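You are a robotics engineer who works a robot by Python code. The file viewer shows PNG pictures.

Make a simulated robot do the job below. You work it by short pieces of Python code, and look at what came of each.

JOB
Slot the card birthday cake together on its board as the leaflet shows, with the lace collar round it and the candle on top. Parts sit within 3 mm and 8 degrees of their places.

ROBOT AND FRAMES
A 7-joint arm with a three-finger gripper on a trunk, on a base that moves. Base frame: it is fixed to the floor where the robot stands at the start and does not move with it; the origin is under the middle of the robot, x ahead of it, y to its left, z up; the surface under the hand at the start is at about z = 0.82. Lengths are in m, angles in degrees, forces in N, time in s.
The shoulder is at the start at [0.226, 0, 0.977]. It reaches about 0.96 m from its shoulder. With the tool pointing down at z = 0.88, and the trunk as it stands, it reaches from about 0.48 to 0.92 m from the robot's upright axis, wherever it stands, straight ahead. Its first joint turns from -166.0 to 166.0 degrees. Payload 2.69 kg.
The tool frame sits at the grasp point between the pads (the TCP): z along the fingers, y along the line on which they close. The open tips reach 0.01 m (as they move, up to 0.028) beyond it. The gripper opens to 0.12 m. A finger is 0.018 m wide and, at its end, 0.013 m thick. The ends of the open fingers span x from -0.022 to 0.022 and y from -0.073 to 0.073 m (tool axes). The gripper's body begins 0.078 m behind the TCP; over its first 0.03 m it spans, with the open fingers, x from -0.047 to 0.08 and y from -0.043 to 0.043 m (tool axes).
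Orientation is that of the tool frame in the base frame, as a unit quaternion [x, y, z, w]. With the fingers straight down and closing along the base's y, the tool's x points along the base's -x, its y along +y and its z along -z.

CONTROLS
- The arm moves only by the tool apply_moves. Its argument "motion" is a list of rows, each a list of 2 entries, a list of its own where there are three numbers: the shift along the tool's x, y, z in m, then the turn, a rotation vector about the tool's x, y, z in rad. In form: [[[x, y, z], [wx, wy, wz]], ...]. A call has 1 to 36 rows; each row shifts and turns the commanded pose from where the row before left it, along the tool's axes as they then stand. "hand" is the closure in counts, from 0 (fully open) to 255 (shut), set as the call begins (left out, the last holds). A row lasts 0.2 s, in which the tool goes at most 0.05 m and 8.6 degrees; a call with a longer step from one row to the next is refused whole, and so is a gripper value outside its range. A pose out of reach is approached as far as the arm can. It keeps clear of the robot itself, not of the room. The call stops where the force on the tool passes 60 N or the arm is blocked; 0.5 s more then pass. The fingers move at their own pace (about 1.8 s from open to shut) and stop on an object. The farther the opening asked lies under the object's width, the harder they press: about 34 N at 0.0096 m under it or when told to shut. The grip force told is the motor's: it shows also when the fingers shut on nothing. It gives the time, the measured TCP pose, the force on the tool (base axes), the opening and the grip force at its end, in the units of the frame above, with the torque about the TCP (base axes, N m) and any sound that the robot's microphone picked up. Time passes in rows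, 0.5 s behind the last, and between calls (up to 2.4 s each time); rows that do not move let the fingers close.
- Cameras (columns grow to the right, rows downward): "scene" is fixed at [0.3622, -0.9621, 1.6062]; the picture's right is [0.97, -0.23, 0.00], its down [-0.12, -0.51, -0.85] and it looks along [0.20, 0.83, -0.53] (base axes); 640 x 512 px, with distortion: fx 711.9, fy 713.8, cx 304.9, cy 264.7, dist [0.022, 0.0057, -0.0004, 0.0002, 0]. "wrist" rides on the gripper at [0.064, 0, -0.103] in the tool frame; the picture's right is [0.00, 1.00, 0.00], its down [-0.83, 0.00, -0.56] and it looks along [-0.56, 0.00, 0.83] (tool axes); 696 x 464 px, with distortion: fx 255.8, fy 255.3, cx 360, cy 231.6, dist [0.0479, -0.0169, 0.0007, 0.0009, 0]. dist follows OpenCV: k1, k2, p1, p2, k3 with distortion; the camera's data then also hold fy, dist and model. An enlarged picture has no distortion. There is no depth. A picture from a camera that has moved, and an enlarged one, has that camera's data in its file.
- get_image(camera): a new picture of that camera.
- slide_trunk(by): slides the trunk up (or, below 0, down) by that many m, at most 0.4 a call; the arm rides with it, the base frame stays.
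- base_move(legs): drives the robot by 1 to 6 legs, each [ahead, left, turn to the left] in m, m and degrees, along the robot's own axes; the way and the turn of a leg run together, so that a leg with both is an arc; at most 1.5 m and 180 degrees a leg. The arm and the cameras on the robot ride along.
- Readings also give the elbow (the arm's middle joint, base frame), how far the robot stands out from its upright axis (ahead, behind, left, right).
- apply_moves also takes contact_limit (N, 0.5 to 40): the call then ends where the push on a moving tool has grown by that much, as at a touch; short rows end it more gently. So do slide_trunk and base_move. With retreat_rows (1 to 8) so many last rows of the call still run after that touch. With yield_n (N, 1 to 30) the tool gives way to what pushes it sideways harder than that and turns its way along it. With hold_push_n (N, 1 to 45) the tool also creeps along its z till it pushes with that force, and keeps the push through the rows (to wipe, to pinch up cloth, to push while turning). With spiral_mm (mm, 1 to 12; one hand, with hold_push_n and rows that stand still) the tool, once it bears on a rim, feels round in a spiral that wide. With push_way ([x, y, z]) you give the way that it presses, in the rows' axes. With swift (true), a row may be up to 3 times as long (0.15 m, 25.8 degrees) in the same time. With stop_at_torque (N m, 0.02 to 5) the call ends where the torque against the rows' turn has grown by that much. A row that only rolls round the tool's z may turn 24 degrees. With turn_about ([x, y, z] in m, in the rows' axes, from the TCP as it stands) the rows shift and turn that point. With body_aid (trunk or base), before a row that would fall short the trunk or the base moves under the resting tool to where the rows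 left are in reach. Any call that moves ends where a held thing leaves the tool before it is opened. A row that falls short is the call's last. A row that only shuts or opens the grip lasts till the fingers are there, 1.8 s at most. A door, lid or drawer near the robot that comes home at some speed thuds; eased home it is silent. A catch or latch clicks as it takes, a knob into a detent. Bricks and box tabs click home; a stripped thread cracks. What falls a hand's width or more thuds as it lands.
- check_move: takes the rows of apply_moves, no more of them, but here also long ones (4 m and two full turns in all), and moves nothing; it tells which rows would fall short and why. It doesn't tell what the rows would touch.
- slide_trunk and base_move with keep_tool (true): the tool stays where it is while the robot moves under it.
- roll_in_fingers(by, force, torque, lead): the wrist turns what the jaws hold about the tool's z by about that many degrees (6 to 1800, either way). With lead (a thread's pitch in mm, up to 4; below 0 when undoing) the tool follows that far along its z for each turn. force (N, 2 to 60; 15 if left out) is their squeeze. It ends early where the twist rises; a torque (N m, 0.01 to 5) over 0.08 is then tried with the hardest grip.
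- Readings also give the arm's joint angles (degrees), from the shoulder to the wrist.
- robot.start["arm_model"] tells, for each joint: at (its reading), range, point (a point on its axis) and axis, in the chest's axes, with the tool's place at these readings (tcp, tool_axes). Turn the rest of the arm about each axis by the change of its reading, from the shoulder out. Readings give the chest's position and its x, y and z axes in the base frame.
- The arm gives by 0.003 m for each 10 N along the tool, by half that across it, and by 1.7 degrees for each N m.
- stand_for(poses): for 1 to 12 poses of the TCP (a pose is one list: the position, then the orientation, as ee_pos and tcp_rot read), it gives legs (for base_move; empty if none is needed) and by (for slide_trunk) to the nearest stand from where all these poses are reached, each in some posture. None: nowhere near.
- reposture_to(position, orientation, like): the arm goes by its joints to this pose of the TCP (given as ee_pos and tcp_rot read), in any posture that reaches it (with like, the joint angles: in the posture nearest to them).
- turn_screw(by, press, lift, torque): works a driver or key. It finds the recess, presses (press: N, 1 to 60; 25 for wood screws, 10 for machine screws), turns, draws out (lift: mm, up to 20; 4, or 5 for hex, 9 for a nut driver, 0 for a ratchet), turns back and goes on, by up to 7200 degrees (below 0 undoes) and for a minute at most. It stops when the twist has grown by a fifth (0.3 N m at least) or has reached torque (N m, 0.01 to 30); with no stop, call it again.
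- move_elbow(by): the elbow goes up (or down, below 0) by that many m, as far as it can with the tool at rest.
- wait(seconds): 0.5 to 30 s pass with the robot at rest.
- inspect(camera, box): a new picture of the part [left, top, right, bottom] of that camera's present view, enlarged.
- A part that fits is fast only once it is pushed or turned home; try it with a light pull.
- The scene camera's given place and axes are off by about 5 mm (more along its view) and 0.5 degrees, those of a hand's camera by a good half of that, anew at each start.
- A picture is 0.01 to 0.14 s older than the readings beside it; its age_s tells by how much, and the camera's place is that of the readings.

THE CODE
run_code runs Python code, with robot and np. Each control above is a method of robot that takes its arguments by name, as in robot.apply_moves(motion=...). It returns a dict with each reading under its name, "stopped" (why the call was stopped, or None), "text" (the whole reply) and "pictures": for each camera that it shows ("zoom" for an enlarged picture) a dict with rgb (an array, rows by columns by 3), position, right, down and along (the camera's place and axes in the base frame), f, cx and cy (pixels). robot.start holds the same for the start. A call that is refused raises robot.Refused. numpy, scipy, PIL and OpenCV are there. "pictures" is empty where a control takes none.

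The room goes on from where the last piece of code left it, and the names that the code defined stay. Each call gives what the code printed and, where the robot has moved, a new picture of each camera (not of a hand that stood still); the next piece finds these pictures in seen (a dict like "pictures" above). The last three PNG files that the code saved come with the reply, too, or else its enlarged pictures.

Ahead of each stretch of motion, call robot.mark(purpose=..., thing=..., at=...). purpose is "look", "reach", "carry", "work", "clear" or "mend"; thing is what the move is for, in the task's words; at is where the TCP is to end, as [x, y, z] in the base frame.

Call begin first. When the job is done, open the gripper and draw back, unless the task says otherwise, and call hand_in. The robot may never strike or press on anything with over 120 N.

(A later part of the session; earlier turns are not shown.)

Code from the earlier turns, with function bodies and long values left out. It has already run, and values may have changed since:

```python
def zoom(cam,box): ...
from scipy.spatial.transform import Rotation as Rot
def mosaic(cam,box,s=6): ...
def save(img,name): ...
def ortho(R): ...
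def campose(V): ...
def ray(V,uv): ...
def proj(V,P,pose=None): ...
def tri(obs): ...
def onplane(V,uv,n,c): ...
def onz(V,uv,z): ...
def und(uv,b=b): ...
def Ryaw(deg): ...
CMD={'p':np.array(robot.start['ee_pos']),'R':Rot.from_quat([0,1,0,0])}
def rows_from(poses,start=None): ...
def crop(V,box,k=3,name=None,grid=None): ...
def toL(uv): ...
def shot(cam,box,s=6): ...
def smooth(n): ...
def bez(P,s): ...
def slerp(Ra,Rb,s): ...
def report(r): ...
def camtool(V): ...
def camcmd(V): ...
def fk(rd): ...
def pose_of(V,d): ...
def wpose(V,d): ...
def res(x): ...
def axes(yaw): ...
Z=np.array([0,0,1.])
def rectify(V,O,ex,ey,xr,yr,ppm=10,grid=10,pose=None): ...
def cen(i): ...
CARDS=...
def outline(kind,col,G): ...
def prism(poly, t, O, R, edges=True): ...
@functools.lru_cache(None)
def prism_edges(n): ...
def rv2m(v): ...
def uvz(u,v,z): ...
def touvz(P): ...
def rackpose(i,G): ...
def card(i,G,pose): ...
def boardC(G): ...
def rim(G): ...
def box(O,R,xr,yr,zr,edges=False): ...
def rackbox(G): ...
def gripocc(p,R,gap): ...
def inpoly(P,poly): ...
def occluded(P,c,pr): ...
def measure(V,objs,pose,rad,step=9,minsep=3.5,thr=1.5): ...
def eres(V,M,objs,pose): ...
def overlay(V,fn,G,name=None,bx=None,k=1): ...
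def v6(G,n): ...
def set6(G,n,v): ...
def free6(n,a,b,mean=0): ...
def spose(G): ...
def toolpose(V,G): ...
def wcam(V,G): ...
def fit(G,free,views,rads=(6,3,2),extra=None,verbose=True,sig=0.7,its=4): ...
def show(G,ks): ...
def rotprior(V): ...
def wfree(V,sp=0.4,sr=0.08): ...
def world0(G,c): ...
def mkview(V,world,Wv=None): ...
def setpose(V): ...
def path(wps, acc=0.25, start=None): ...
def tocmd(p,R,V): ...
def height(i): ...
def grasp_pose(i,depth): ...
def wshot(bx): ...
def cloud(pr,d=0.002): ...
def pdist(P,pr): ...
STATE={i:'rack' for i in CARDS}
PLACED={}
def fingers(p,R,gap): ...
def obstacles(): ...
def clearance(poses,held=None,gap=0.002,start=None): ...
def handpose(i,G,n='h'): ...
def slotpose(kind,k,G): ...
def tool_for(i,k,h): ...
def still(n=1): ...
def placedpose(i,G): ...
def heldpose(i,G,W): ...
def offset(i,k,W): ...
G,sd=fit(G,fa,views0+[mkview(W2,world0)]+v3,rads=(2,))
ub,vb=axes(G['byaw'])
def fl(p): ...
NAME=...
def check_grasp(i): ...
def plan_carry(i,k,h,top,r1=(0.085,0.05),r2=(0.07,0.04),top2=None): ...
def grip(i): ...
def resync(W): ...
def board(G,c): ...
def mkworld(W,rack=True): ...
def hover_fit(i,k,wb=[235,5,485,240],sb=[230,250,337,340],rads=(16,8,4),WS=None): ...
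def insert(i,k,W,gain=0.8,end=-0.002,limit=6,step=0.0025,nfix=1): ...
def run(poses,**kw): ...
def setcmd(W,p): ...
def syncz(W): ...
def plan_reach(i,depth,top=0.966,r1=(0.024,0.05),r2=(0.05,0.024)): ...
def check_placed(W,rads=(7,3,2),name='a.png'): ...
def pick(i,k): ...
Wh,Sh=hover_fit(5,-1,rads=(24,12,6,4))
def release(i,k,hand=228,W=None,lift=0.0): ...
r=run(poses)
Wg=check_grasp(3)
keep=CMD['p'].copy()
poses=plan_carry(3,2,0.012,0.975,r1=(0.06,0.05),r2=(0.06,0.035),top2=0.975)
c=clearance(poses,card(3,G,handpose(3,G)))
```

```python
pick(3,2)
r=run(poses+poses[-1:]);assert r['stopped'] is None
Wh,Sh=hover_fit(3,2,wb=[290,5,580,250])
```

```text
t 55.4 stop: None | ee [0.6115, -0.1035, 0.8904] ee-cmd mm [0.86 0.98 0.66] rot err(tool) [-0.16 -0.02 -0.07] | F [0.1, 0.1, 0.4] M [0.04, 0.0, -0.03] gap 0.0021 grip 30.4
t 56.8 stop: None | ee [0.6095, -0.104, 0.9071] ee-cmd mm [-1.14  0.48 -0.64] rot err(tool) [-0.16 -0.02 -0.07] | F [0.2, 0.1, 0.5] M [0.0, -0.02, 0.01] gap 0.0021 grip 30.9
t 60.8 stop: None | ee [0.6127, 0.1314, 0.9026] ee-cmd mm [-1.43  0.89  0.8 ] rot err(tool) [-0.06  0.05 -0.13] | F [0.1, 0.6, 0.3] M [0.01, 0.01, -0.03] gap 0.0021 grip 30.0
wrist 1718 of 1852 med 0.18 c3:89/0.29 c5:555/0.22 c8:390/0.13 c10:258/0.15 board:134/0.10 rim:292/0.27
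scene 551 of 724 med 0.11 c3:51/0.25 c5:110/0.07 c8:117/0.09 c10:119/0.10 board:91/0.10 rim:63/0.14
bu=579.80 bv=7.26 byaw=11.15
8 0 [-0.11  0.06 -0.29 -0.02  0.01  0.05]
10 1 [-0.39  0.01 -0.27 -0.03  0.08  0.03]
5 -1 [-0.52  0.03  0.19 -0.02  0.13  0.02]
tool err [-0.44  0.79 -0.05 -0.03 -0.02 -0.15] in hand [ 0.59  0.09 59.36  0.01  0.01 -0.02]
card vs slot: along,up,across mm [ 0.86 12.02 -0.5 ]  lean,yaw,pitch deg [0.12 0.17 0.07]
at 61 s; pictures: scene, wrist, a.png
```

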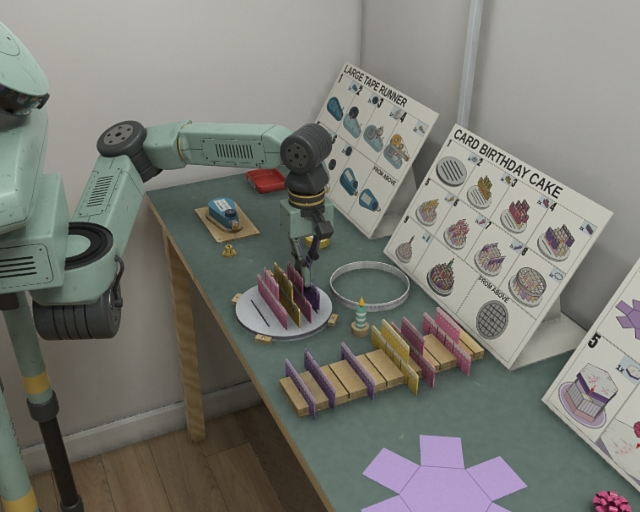

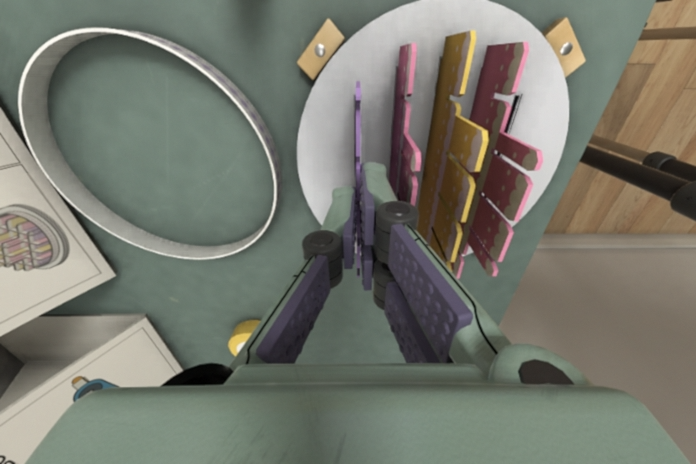

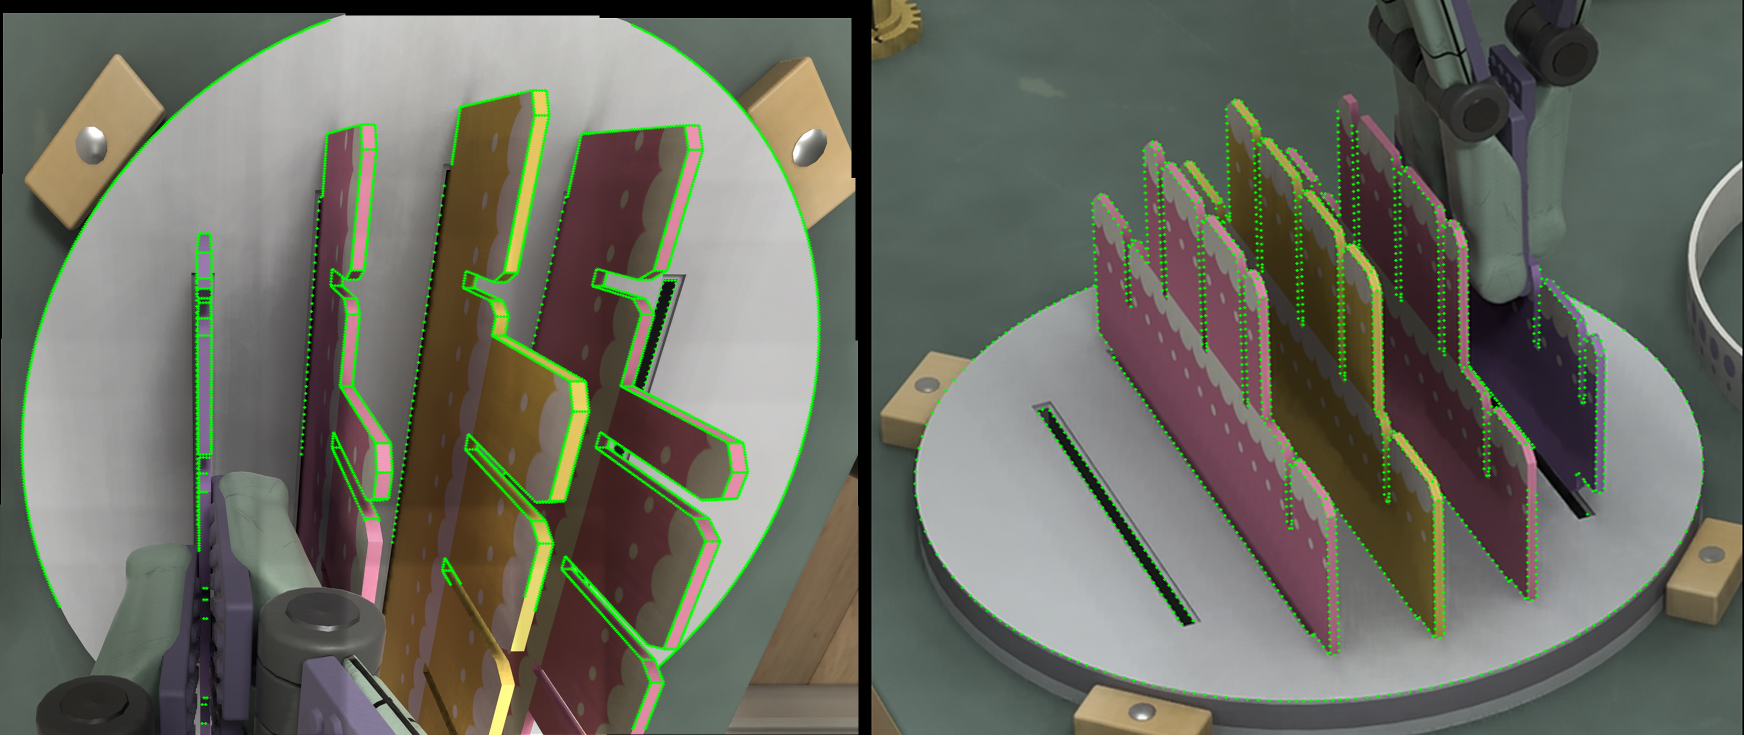

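```python
r=insert(3,2,Wh,gain=0.6,step=0.002,nfix=2,limit=8,end=-0.0012)
Wh,Sh=hover_fit(3,2,wb=[290,5,580,250],rads=(24,12,6,4))
```

```text
t 62.5 stop: None | ee [0.6155, 0.1301, 0.8906] ee-cmd mm [0.97 0.04 2.02] rot err(tool) [-0.06  0.05 -0.13] | F [-0.1, -0.5, 2.9] M [0.06, 0.02, -0.01] gap 0.0021 grip 30.8
wrist 1775 of 1832 med 0.17 c3:125/0.08 c5:591/0.23 c8:422/0.13 c10:271/0.16 board:127/0.10 rim:239/0.29
scene 547 of 692 med 0.1 c3:49/0.12 c5:110/0.08 c8:117/0.10 c10:115/0.12 board:95/0.10 rim:61/0.14
bu=579.87 bv=7.22 byaw=11.15
8 0 [-0.12  0.05 -0.27 -0.03  0.    0.04]
10 1 [-0.4   0.01 -0.26 -0.03  0.07  0.03]
5 -1 [-0.52  0.01  0.2  -0.03  0.12  0.01]
tool err [ 0.2  -0.05  1.18  0.02 -0.03 -0.15] in hand [ 0.62  0.02 59.33  0.02  0.04  0.08]
card vs slot: along,up,across mm [-0.58  0.06  0.32]  lean,yaw,pitch deg [0.06 0.08 0.05]
at 63 s; pictures: scene, wrist, a.png
```

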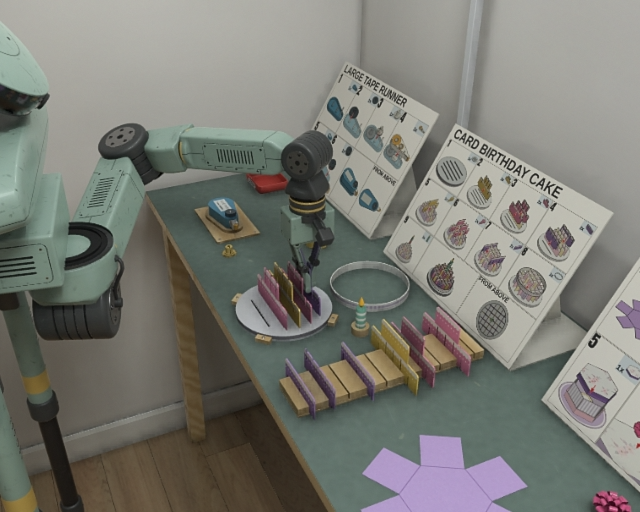

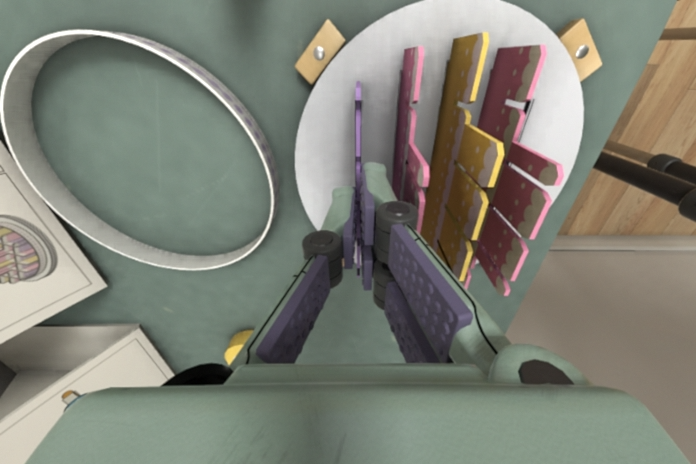

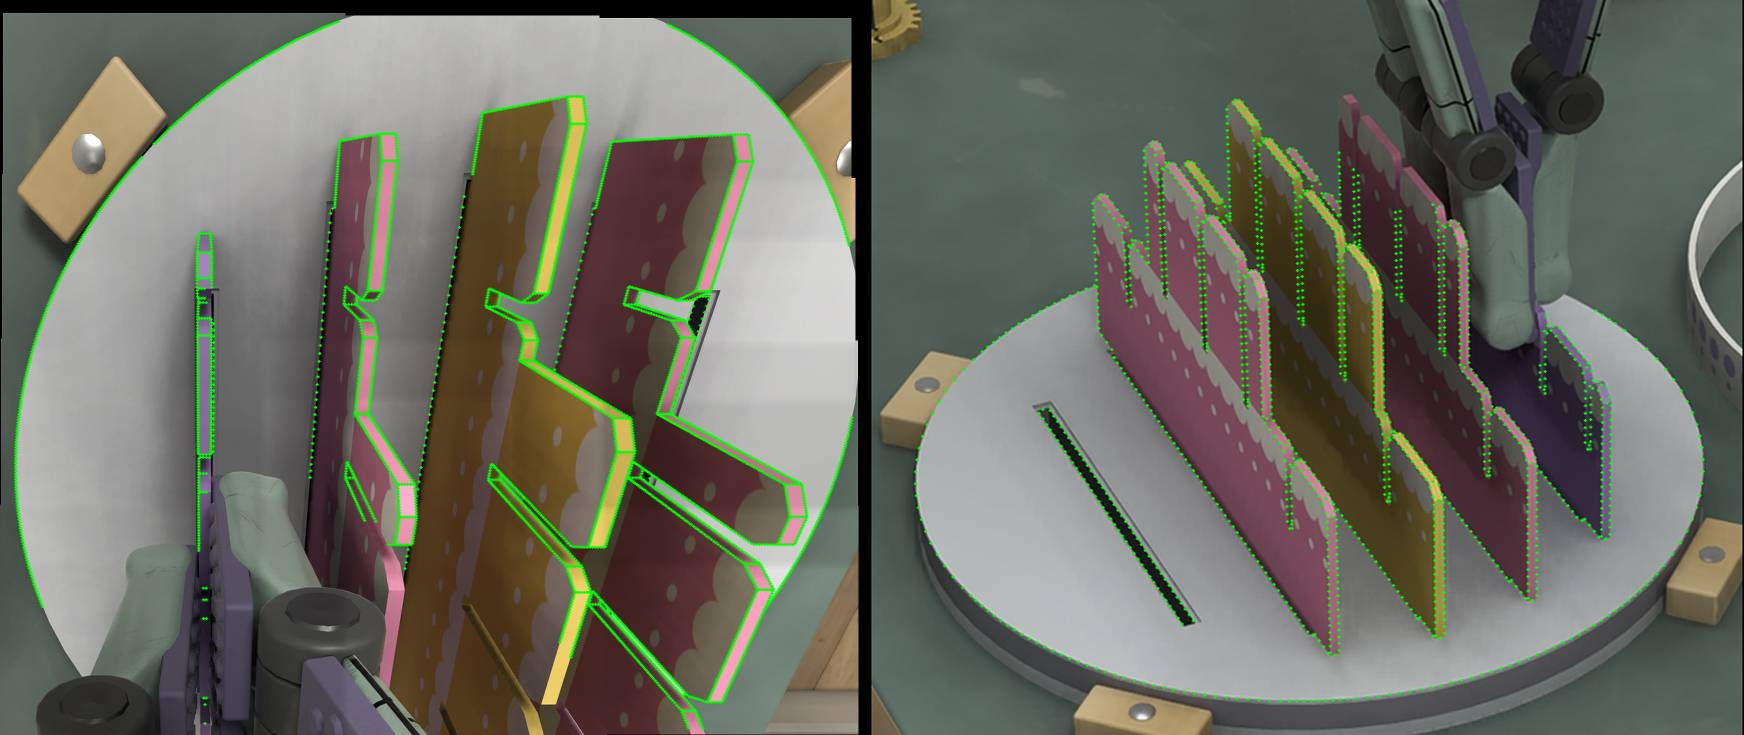

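```python
r=release(3,2,234,Wh,lift=0.0015);assert r['finger_gap']>0.007
poses=plan_reach(2,0.009,top=0.962,r1=(0.028,0.05),r2=(0.07,0.05));c=clearance(poses[1:],None,0.0099,start=poses[1]);print(len(poses),c)
assert min(c.values())>2
robot.mark(purpose='reach',thing=NAME[2],at=fl(poses[-1][0]));r=run(poses);assert r['stopped'] is None
Wg=check_grasp(2);Sp=check_placed(Wg)
```

```text
t 63.0 stop: None | ee [0.6151, 0.1296, 0.8905] ee-cmd mm [ 0.57 -0.46  0.42] rot err(tool) [-0.06  0.05 -0.13] | F [0.1, -0.3, 0.4] M [0.02, 0.01, 0.02] gap 0.01 grip 0.1
19 {'c1': 15.0, 'c2': 3.9, 'c3': 7.1, 'c10': 5.4}
t 67.1 stop: None | ee [0.5769, -0.1114, 0.8905] ee-cmd mm [-0.03  0.04  1.06] rot err(tool) [-0.16 -0.02 -0.07] | F [0.7, -0.1, 0.3] M [-0.01, 0.03, -0.05] gap 0.01 grip 0.0
wrist 322 of 327 med 0.14 c1:130/0.12 c2:180/0.16 c4:12/0.52
err [ 0.12 -1.08  0.55 -0.11 -0.06 -0.04] card top in tool [-1.06 -0.13 19.55] foot [-1.02 -0.21 59.63]
scene 293 of 442 med 0.09 c3:5/0.97 c5:100/0.07 c8:39/0.08 c10:43/0.08 board:70/0.11 rim:36/0.11
8 0 [-0.14  0.02 -0.28 -0.02  0.02  0.04]
10 1 [-0.41 -0.02 -0.26 -0.04  0.07  0.03]
5 -1 [-0.53  0.01  0.22 -0.02  0.11  0.01]
3 2 [-0.57  0.07  0.32 -0.13  0.08  0.06]
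at 67 s; pictures: scene, wrist, a.png
```

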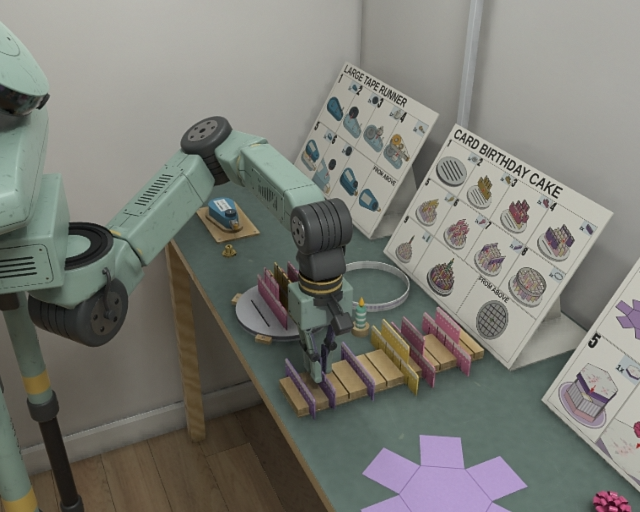

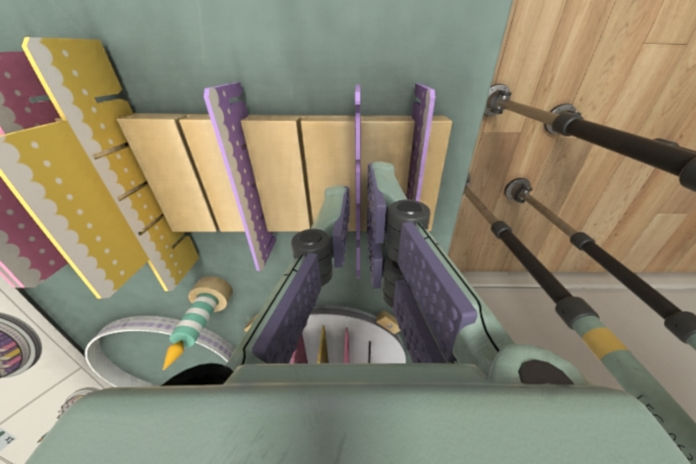

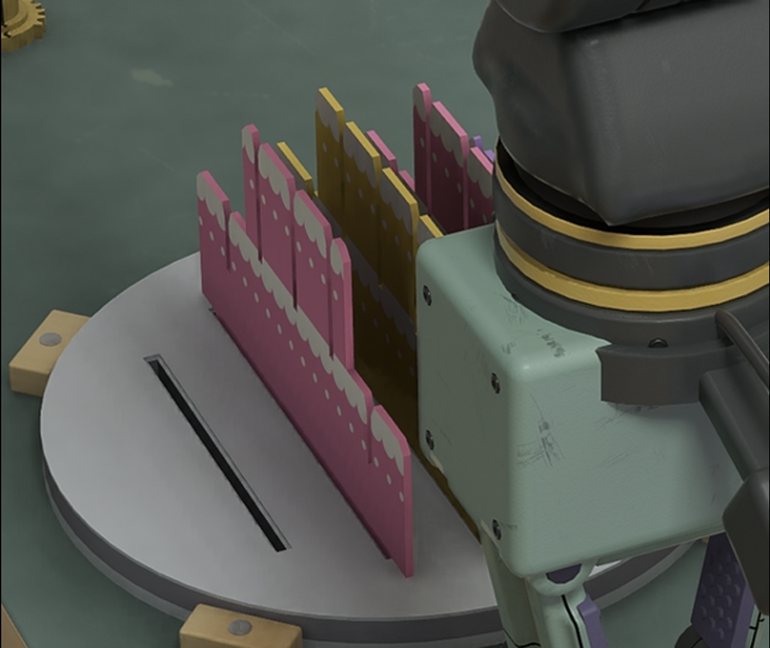

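```python
def plan_checked(i,k,h,top,**kw):
    STATE[i]='hand';keep=CMD['p'].copy();CMD['p']=keep+Z*0.018
    try:
        poses=plan_carry(i,k,h,top,**kw);c=clearance(poses,card(i,G,handpose(i,G)));print(len(poses),c)
    finally: CMD['p']=keep;STATE[i]='rack'
    return poses,min(c.values(),default=20)
poses,c=plan_checked(2,-2,0.012,0.95,r1=(0.035,0.05),r2=(0.05,0.025));assert c>5
pick(2,-2)
r=run(poses+poses[-1:]);assert r['stopped'] is None
Wh,Sh=hover_fit(2,-2,wb=[140,5,430,250])
```

```text
16 {'c5': 9.1}
t 68.1 stop: None | ee [0.577, -0.1112, 0.8905] ee-cmd mm [0.07 0.24 1.06] rot err(tool) [-0.16 -0.02 -0.07] | F [0.5, 0.4, -0.1] M [-0.01, -0.01, -0.01] gap 0.0019 grip 30.5
t 69.5 stop: None | ee [0.5774, -0.1118, 0.9084] ee-cmd mm [ 0.47 -0.36  0.96] rot err(tool) [-0.16 -0.02 -0.07] | F [-0.9, 0.7, 0.1] M [0.0, 0.03, 0.02] gap 0.0019 grip 30.2
t 72.9 stop: None | ee [0.5198, 0.1114, 0.9018] ee-cmd mm [-0.53  1.05 -0.2 ] rot err(tool) [-0.06  0.05 -0.14] | F [0.2, 0.8, -0.7] M [-0.01, -0.01, 0.04] gap 0.0019 grip 29.6
wrist 2041 of 2261 med 0.15 c2:85/0.14 c3:200/0.14 c5:318/0.14 c8:471/0.10 c10:574/0.18 board:116/0.04 rim:277/0.28
scene 555 of 690 med 0.11 c2:55/0.53 c3:82/0.11 c5:64/0.08 c8:96/0.10 c10:138/0.10 board:59/0.11 rim:61/0.10
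bu=579.86 bv=7.21 byaw=11.14
8 0 [-0.1   0.09 -0.34  0.04  0.02  0.01]
10 1 [-0.37  0.03 -0.3   0.02  0.09 -0.  ]
5 -1 [-0.51  0.01  0.16  0.03  0.13 -0.02]
3 2 [-0.51  0.02  0.3  -0.01  0.13  0.03]
tool err [-0.2   0.05 -1.04 -0.06  0.   -0.14] in hand [-0.78 -0.09 59.33  0.22  0.02  0.01]
card vs slot: along,up,across mm [-0.16 11.26 -0.25]  lean,yaw,pitch deg [-0.06  0.15  0.04]
at 73 s; pictures: scene, wrist, a.png
```

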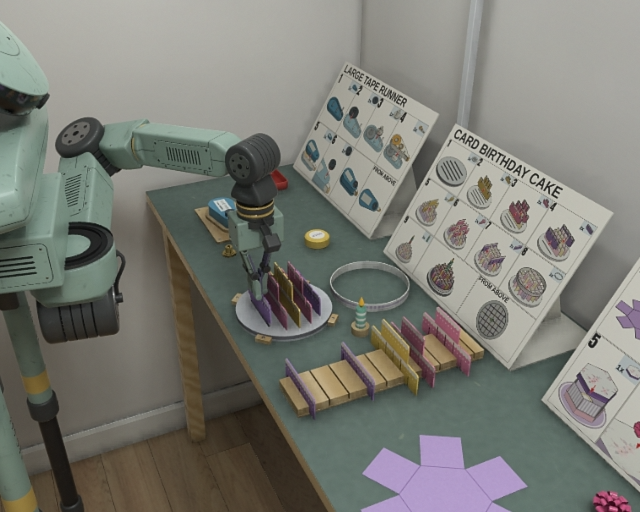

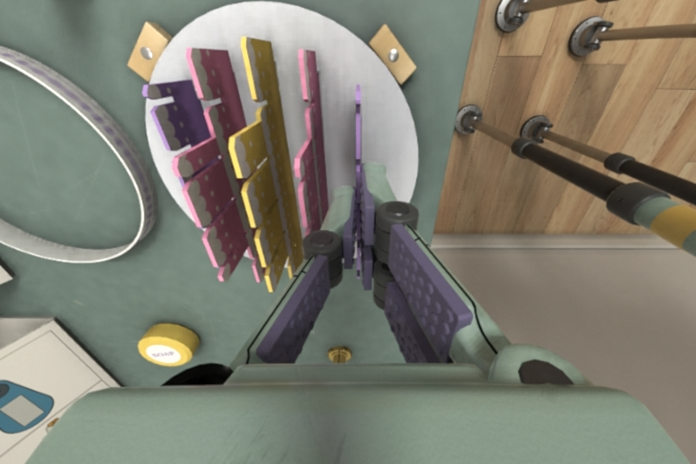

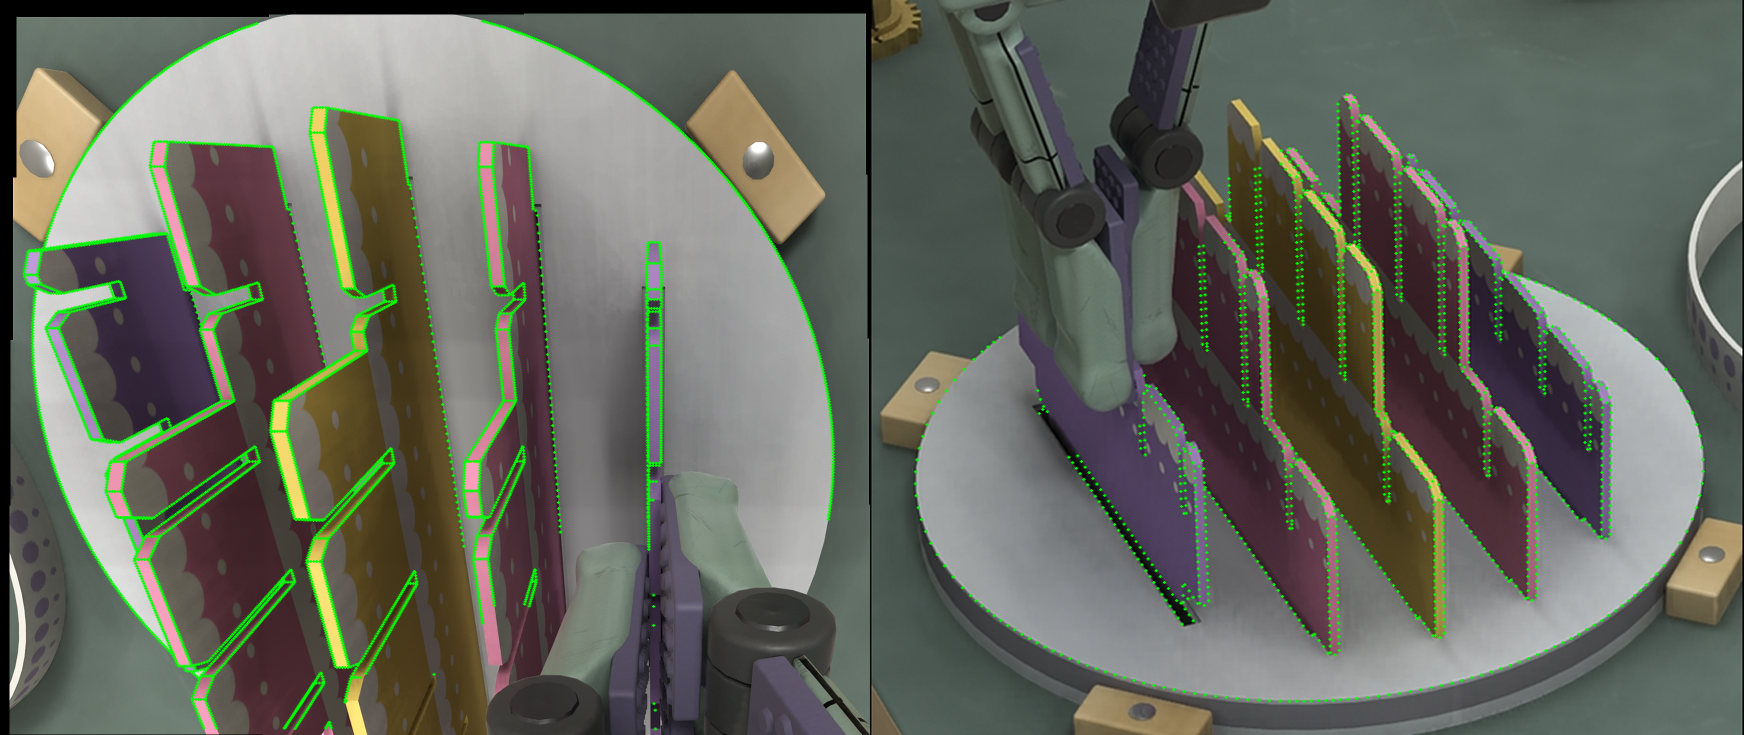

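```python
r=insert(2,-2,Wh,gain=0.0,step=0.002,nfix=2,limit=8,end=-0.002)
Wh,Sh=hover_fit(2,-2,wb=[140,5,430,250],rads=(24,12,6,4))
```

```text
t 74.6 stop: None | ee [0.5204, 0.1111, 0.8908] ee-cmd mm [0.07 0.75 2.06] rot err(tool) [-0.06  0.05 -0.14] | F [0.1, 1.0, 2.7] M [-0.05, 0.01, -0.01] gap 0.0019 grip 31.0
wrist 2032 of 2203 med 0.15 c2:84/0.13 c3:179/0.14 c5:333/0.16 c8:509/0.12 c10:600/0.16 board:108/0.05 rim:219/0.32
scene 543 of 658 med 0.1 c2:38/0.04 c3:84/0.12 c5:64/0.09 c8:98/0.09 c10:138/0.10 board:60/0.16 rim:61/0.13
bu=579.85 bv=7.15 byaw=11.18
8 0 [-0.11  0.07 -0.35  0.04  0.03  0.02]
10 1 [-0.37  0.03 -0.29 -0.    0.09  0.01]
5 -1 [-0.52  0.04  0.17  0.02  0.13  0.  ]
3 2 [-0.54 -0.07  0.11  0.33  0.1  -0.03]
tool err [-0.12 -0.46  1.13 -0.01 -0.   -0.18] in hand [-0.77 -0.04 59.42  0.16  0.05 -0.03]
card vs slot: along,up,across mm [-0.58  0.08 -0.26]  lean,yaw,pitch deg [-0.06  0.18  0.02]
at 75 s; pictures: scene, wrist, a.png
```

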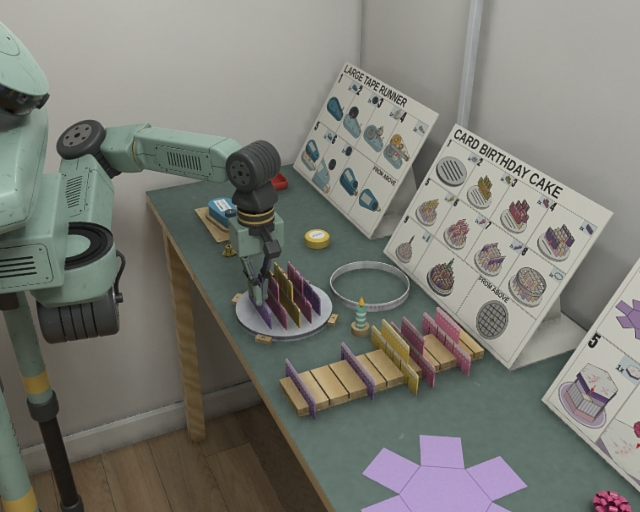

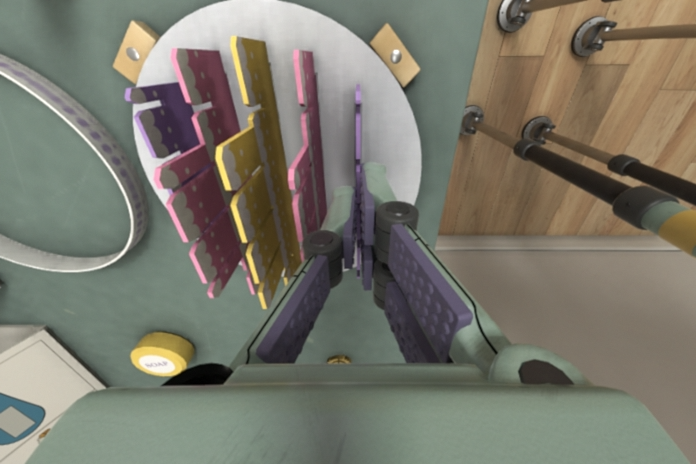

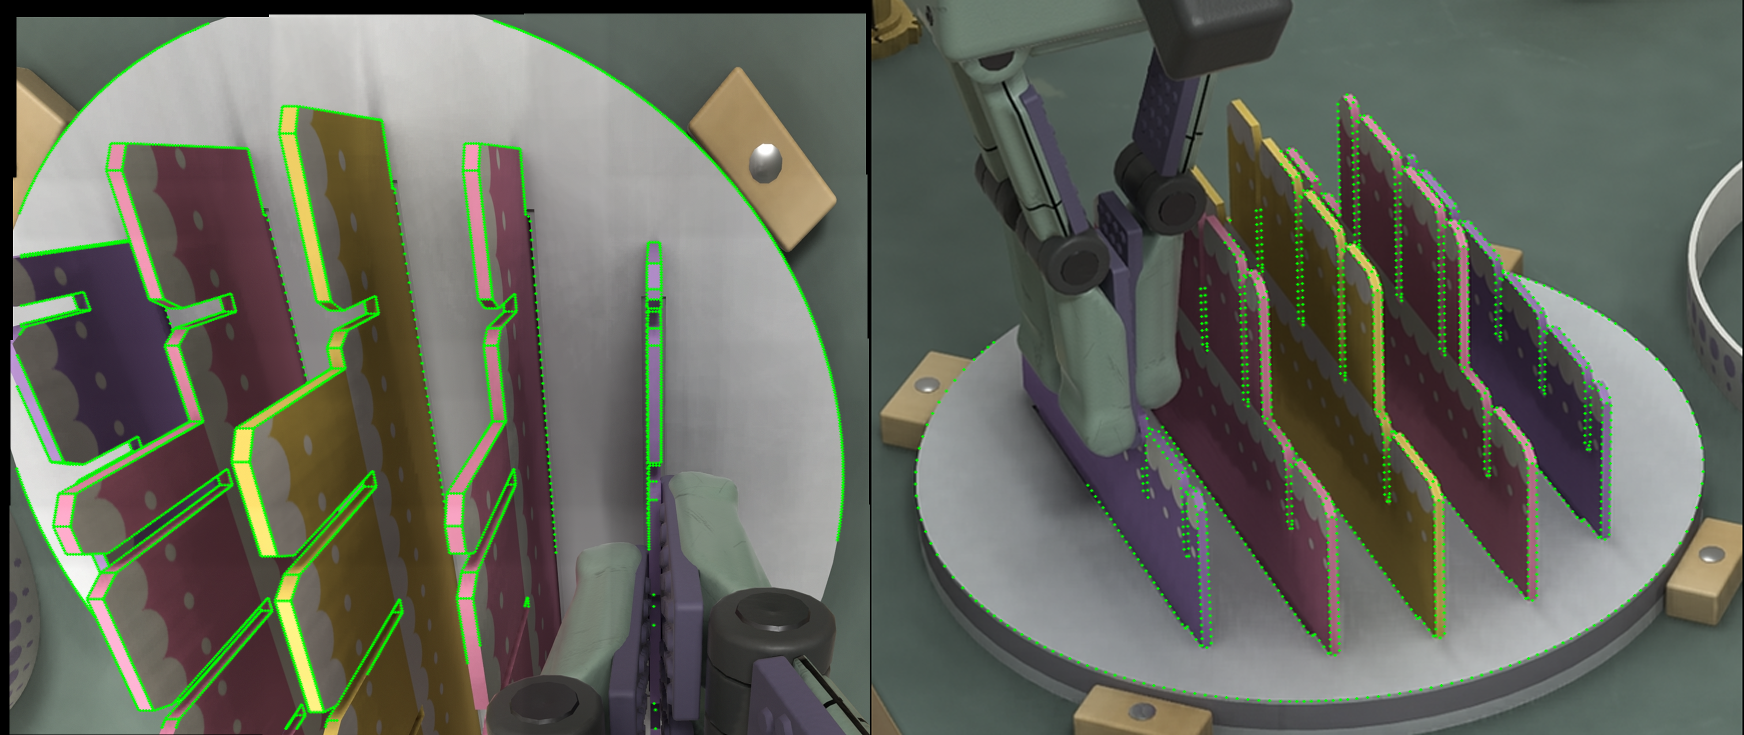

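```python
r=release(2,-2,234,Wh,lift=0.0015);assert r['finger_gap']>0.007
poses=plan_reach(6,0.008,top=0.962,r1=(0.028,0.05),r2=(0.05,0.024));c=clearance(poses[1:],None,0.0099,start=poses[1]);print(len(poses),c)
assert min(c.values())>2
robot.mark(purpose='reach',thing=NAME[6],at=fl(poses[-1][0]));r=run(poses);assert r['stopped'] is None
Wg=check_grasp(6);Sp=check_placed(Wg)
poses,c=plan_checked(6,0,0.081,1.028,r1=(0.07,0.04),r2=(0.05,0.009),top2=1.028)
print(robot.check_move(motion=rows_from(poses))['text'])
C0=boardC(G)
for yaw in(11.2,191.2):
    print(yaw,robot.check_move(motion=rows_from([(CMD['p']+Z*0.06,CMD['R']),(C0-vb*0.048+Z*0.15,Ryaw(yaw)),(C0-vb*0.048+Z*0.068,Ryaw(yaw))]))['text'])
```

```text
t 75.2 stop: None | ee [0.5204, 0.111, 0.8906] ee-cmd mm [0.07 0.65 0.36] rot err(tool) [-0.06  0.05 -0.14] | F [1.0, -0.6, -0.3] M [0.03, 0.0, 0.01] gap 0.01 grip 0.0
19 {'c2': 7.2, 'c5': 5.0, 'c6': 3.9, 'c7': 15.0}
t 79.4 stop: None | ee [0.7102, -0.0842, 0.9171] ee-cmd mm [-0.16  0.79 -0.35] rot err(tool) [-0.07 -0.09 -0.07] | F [-0.1, -0.7, 0.9] M [-0.01, 0.02, 0.02] gap 0.01 grip 0.0
wrist 622 of 630 med 0.15 c4:117/0.12 c6:214/0.18 c7:291/0.12
err [-0.68  0.24 -1.05 -0.09 -0.09 -0.07] card top in tool [ 0.4  -0.65 18.95] foot [ 0.52 -0.77 94.03]
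scene 664 of 860 med 0.1 c2:76/0.08 c3:81/0.10 c5:110/0.07 c8:121/0.09 c10:138/0.10 board:74/0.13 rim:64/0.16
8 0 [-0.13  0.06 -0.31  0.02  0.02  0.02]
10 1 [-0.38  0.02 -0.28  0.01  0.08  0.  ]
5 -1 [-0.55  0.03  0.22 -0.01  0.11 -0.  ]
3 2 [-0.54 -0.03  0.18  0.15  0.14 -0.03]
2 -2 [-0.6   0.08 -0.21  0.02  0.12  0.03]
25 {'c5': 6.4, 'c8': 6.4, 'c10': 6.4}
every row is in reach
11.2 every row is in reach
191.2 every row is in reach
at 79 s; pictures: scene, wrist, a.png
```

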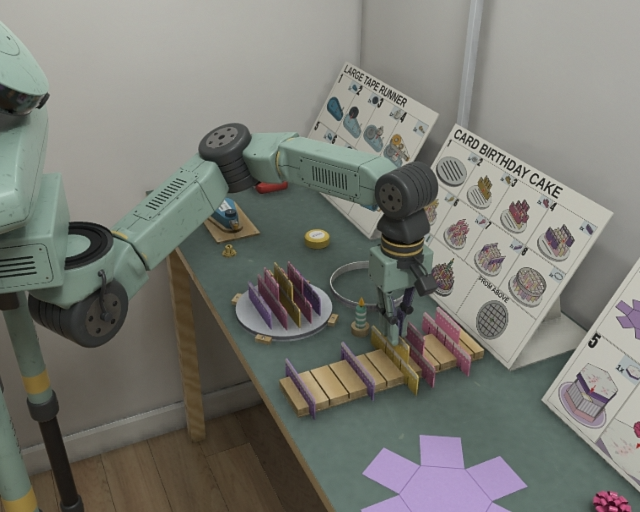

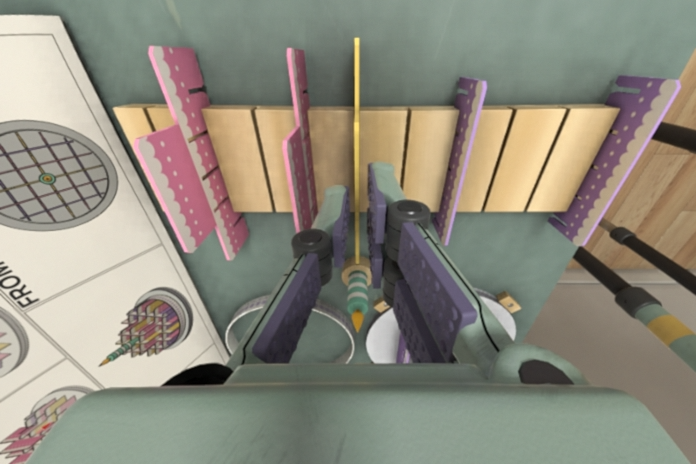

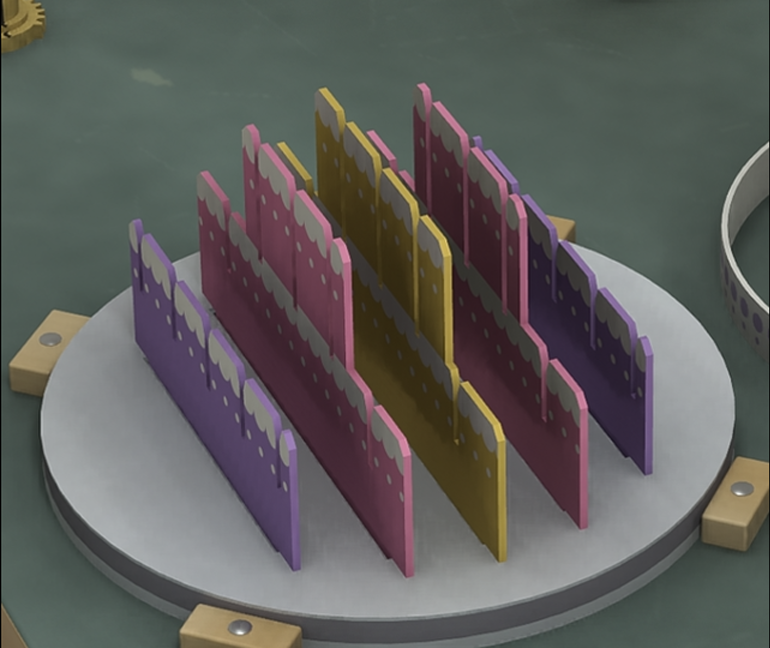

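```python
BOFF=[-0.08,-0.40]
def slotpose(kind,k,G):
    u,v=axes(G['byaw']-(0 if kind=='A' else 90));C=boardC(G)+(0 if kind=='A' else uvz(BOFF[0],BOFF[1],0));return C+u*k*G['p']*1e-3,np.array([v,Z,u]).T
poses,c=plan_checked(6,0,0.080,1.03,r1=(0.07,0.04),r2=(0.05,0.012),top2=1.03);assert c>4.5
pick(6,0)
r=run(poses+poses[-1:]);assert r['stopped'] is None
print(r['text'])
SB=[230,222,337,340]
Wh,Sh=hover_fit(6,0,wb=[260,5,460,200],sb=SB)
```

```text
25 {'c5': 5.6, 'c8': 5.5, 'c10': 5.6}
t 80.4 stop: None | ee [0.7103, -0.0841, 0.917] ee-cmd mm [-0.06  0.89 -0.45] rot err(tool) [-0.07 -0.09  0.02] | F [-0.2, 0.1, 0.8] M [0.05, -0.01, 0.05] gap 0.0021 grip 30.3
t 81.8 stop: None | ee [0.711, -0.0841, 0.9355] ee-cmd mm [0.64 0.89 0.05] rot err(tool) [-0.07 -0.09 -0.23] | F [-0.3, -0.2, -0.1] M [-0.02, 0.0, 0.0] gap 0.0021 grip 30.4
t 87.1 stop: None | ee [0.5668, 0.1215, 1.0051] ee-cmd mm [-0.79  1.27  0.7 ] rot err(tool) [-0.24  0.06 -0.07] | F [-0.4, -0.2, 0.2] M [0.01, 0.02, -0.02] gap 0.0021 grip 30.2
time_s: 87.1
ee_pos: [0.5668, 0.1215, 1.0051]
tcp_rot: [-0.098, 0.995, 0.003, 0.0]
contact_force: [-0.4, -0.2, 0.2]
moment: [0.01, 0.02, -0.02]
finger_gap: 0.0021
grasp_force: 30.2
joint angles: [-82.3, 108.9, 58.9, 114.8, 58.5, 108.1, 125.8]
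elbow: [0.3017, 0.3282, 1.1136]
joints allow a turn about the tool's z of: [50.0, -20.0]
trunk travel left (down, up): [-0.554, 0.059]
robot x, y, heading: [0.0019, -0.0015, 0.3]
stands out: [0.619, 0.306, 0.402, 0.306]
chest position: [0.1254, -0.0003, 0.9778]
chest axes: [[1.0, 0.0, -0.0001], [0.0, 1.0, -0.0001], [0.0001, 0.0001, 1.0]]
wrist 1634 of 1670 med 0.14 c2:204/0.14 c3:54/0.12 c5:291/0.12 c6:159/0.17 c8:284/0.13 c10:181/0.17 board:221/0.10 rim:240/0.21
scene 789 of 1105 med 0.09 c2:76/0.09 c3:81/0.09 c5:95/0.10 c6:171/0.07 c8:101/0.11 c10:127/0.11 board:74/0.13 rim:64/0.14
bu=579.87 bv=7.18 byaw=11.19
8 0 [-0.12  0.04 -0.3   0.02 -0.02  0.05]
10 1 [-0.42  0.03 -0.29 -0.01  0.07  0.04]
5 -1 [-0.47  0.09  0.2  -0.    0.11  0.05]
3 2 [-0.57  0.08  0.26 -0.02  0.11  0.03]
2 -2 [-0.53  0.09 -0.21  0.04  0.11  0.03]
tool err [ 0.14  0.16 -0.34 -0.23  0.12  0.01] in hand [ 0.62 -0.03 94.07  0.08  0.11  0.06]
card vs slot: along,up,across mm [-0.15 79.62 -0.54]  lean,yaw,pitch deg [ 0.25 -0.08 -0.14]
at 87 s; pictures: scene, wrist, a.png
```

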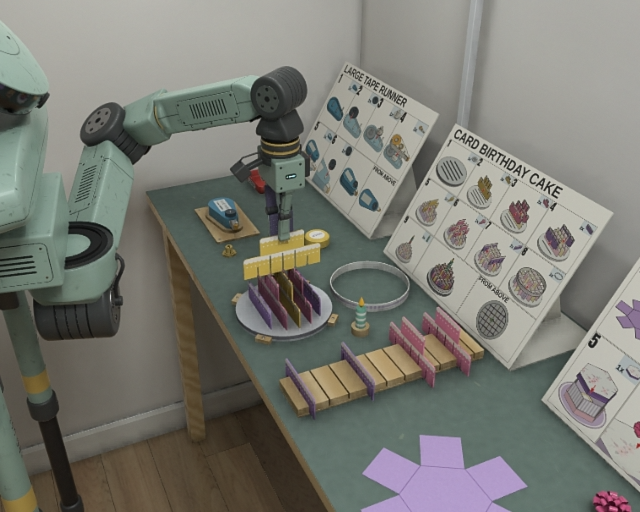

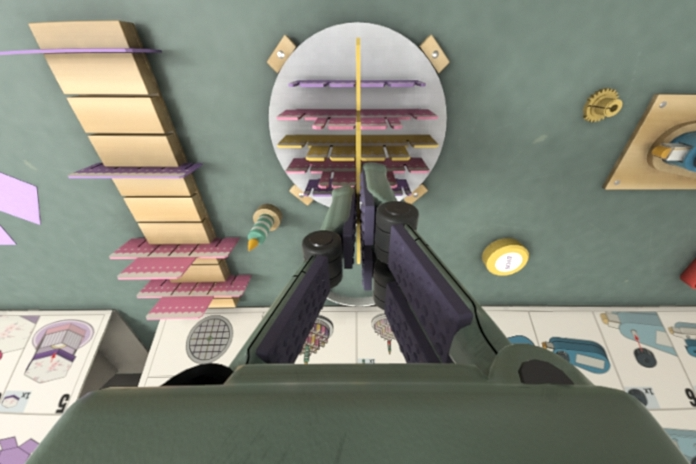

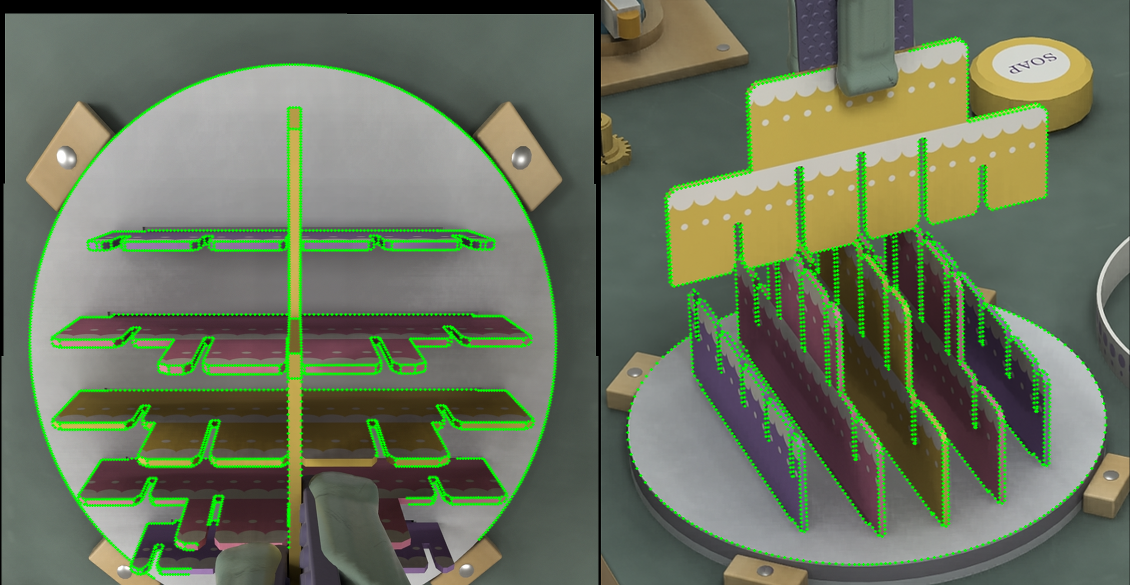

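```python
def depth_of(i): return 0.028-(G['h%d_2'%i]*1e-3-height(i))
robot.mark(purpose='work',thing=NAME[6],at=fl(tool_for(6,0,depth_of(6)+0.002)[0]))
r=insert(6,0,Wh,gain=0.3,step=0.004,nfix=2,limit=4,end=depth_of(6)+0.002)
Wh,Sh=hover_fit(6,0,rads=(24,12,6,4))
```

```text
t 91.1 stop: None | ee [0.5675, 0.1201, 0.9364] ee-cmd mm [-0.16  0.02  0.62] rot err(tool) [-0.13  0.07 -0.07] | F [-0.6, -0.4, 0.5] M [-0.01, -0.02, -0.01] gap 0.0021 grip 30.3
wrist 1674 of 1936 med 0.21 c2:328/0.19 c3:19/0.06 c5:265/1.00 c6:163/0.15 c8:326/0.18 c10:105/0.13 board:177/0.17 rim:291/0.30
scene 654 of 798 med 0.12 c2:66/0.14 c3:61/0.06 c5:92/1.57 c6:127/0.07 c8:92/0.11 c10:102/0.10 board:57/0.16 rim:57/0.18
bu=579.82 bv=7.15 byaw=11.19
8 0 [-0.48  0.08 -0.27  0.05 -0.03  0.01]
10 1 [-0.48  0.03 -0.13 -0.15 -0.04 -0.  ]
5 -1 [-0.7   0.76 -0.01  0.18  0.15  0.54]
3 2 [-0.33  0.04  0.2  -1.71  0.04 -0.01]
2 -2 [-0.48  0.14 -0.21  0.04  0.13  0.03]
tool err [-0.18 -0.14  0.01 -0.18  0.18 -0.  ] in hand [ 0.6   0.07 94.11  0.01  0.09  0.07]
card vs slot: along,up,across mm [-0.5  11.32 -0.21]  lean,yaw,pitch deg [ 0.27 -0.08 -0.18]
at 91 s; pictures: scene, wrist, a.png
```

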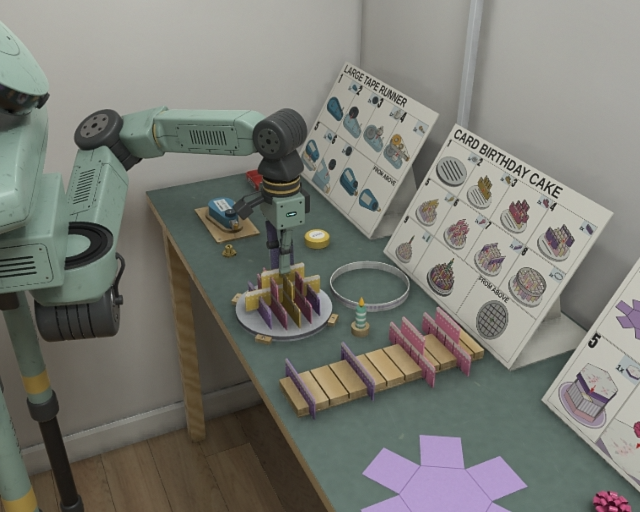

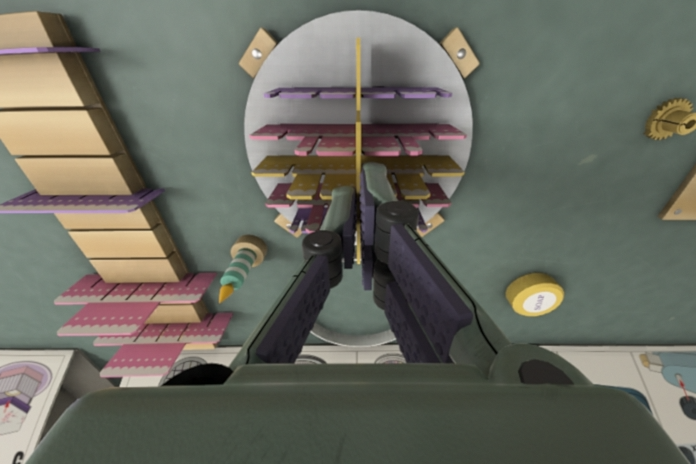

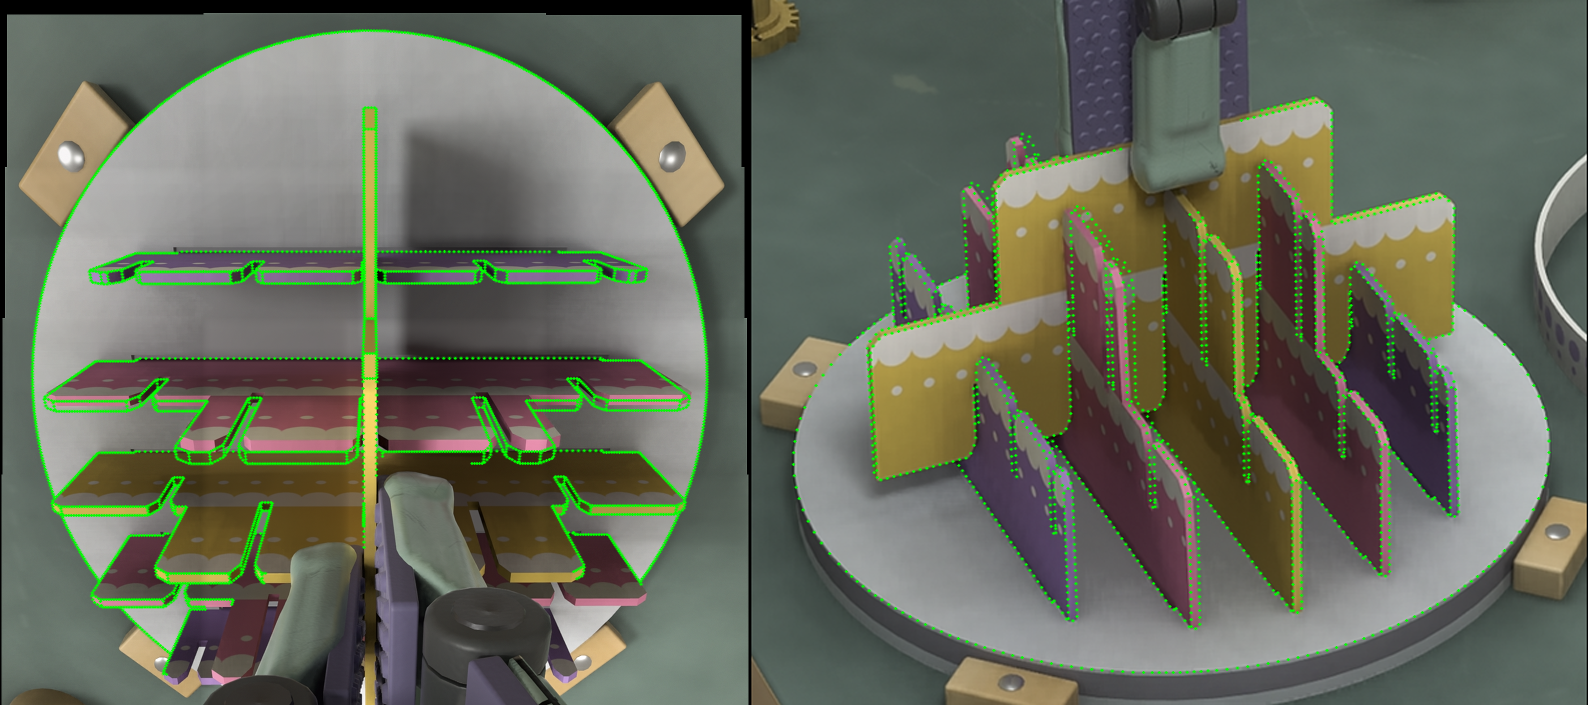

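```python
set6(G,'p5_',[-0.5,0.05,0.1,-1.6,0.1,0])
r=release(6,0,232,Wh)
set6(G,'p6_',[-0.4,0,-0.2,0,0,0])
Wh,Sh=hover_fit(None,0)
```

```text
t 91.7 stop: None | ee [0.5679, 0.12, 0.9365] ee-cmd mm [ 0.24 -0.08  0.72] rot err(tool) [-0.24  0.06 -0.07] | F [0.7, 0.0, -0.8] M [-0.02, 0.0, -0.01] gap 0.0109 grip 0.0
wrist 1875 of 2119 med 0.17 c2:329/0.15 c5:478/0.19 c6:179/0.15 c8:300/0.18 c10:124/0.11 board:178/0.14 rim:287/0.27
scene 687 of 822 med 0.1 c2:76/0.12 c3:55/0.88 c5:106/0.07 c6:141/0.09 c8:96/0.10 c10:106/0.08 board:50/0.07 rim:57/0.14
bu=579.86 bv=7.13 byaw=11.17
8 0 [-0.5   0.08 -0.28  0.04 -0.03  0.02]
10 1 [-0.49  0.07 -0.12 -0.01 -0.05  0.04]
5 -1 [-0.39  0.07  0.26 -0.73  0.06  0.03]
3 2 [-0.39  0.04  0.32 -3.14  0.11 -0.01]
2 -2 [-0.49  0.15 -0.22  0.05  0.14  0.05]
6 0 [-0.02  0.   -0.16  0.22 -0.26 -0.03]
tool err [ 0.29 -0.29  0.09 -0.21  0.16 -0.  ]
at 92 s; pictures: scene, wrist, a.png
```

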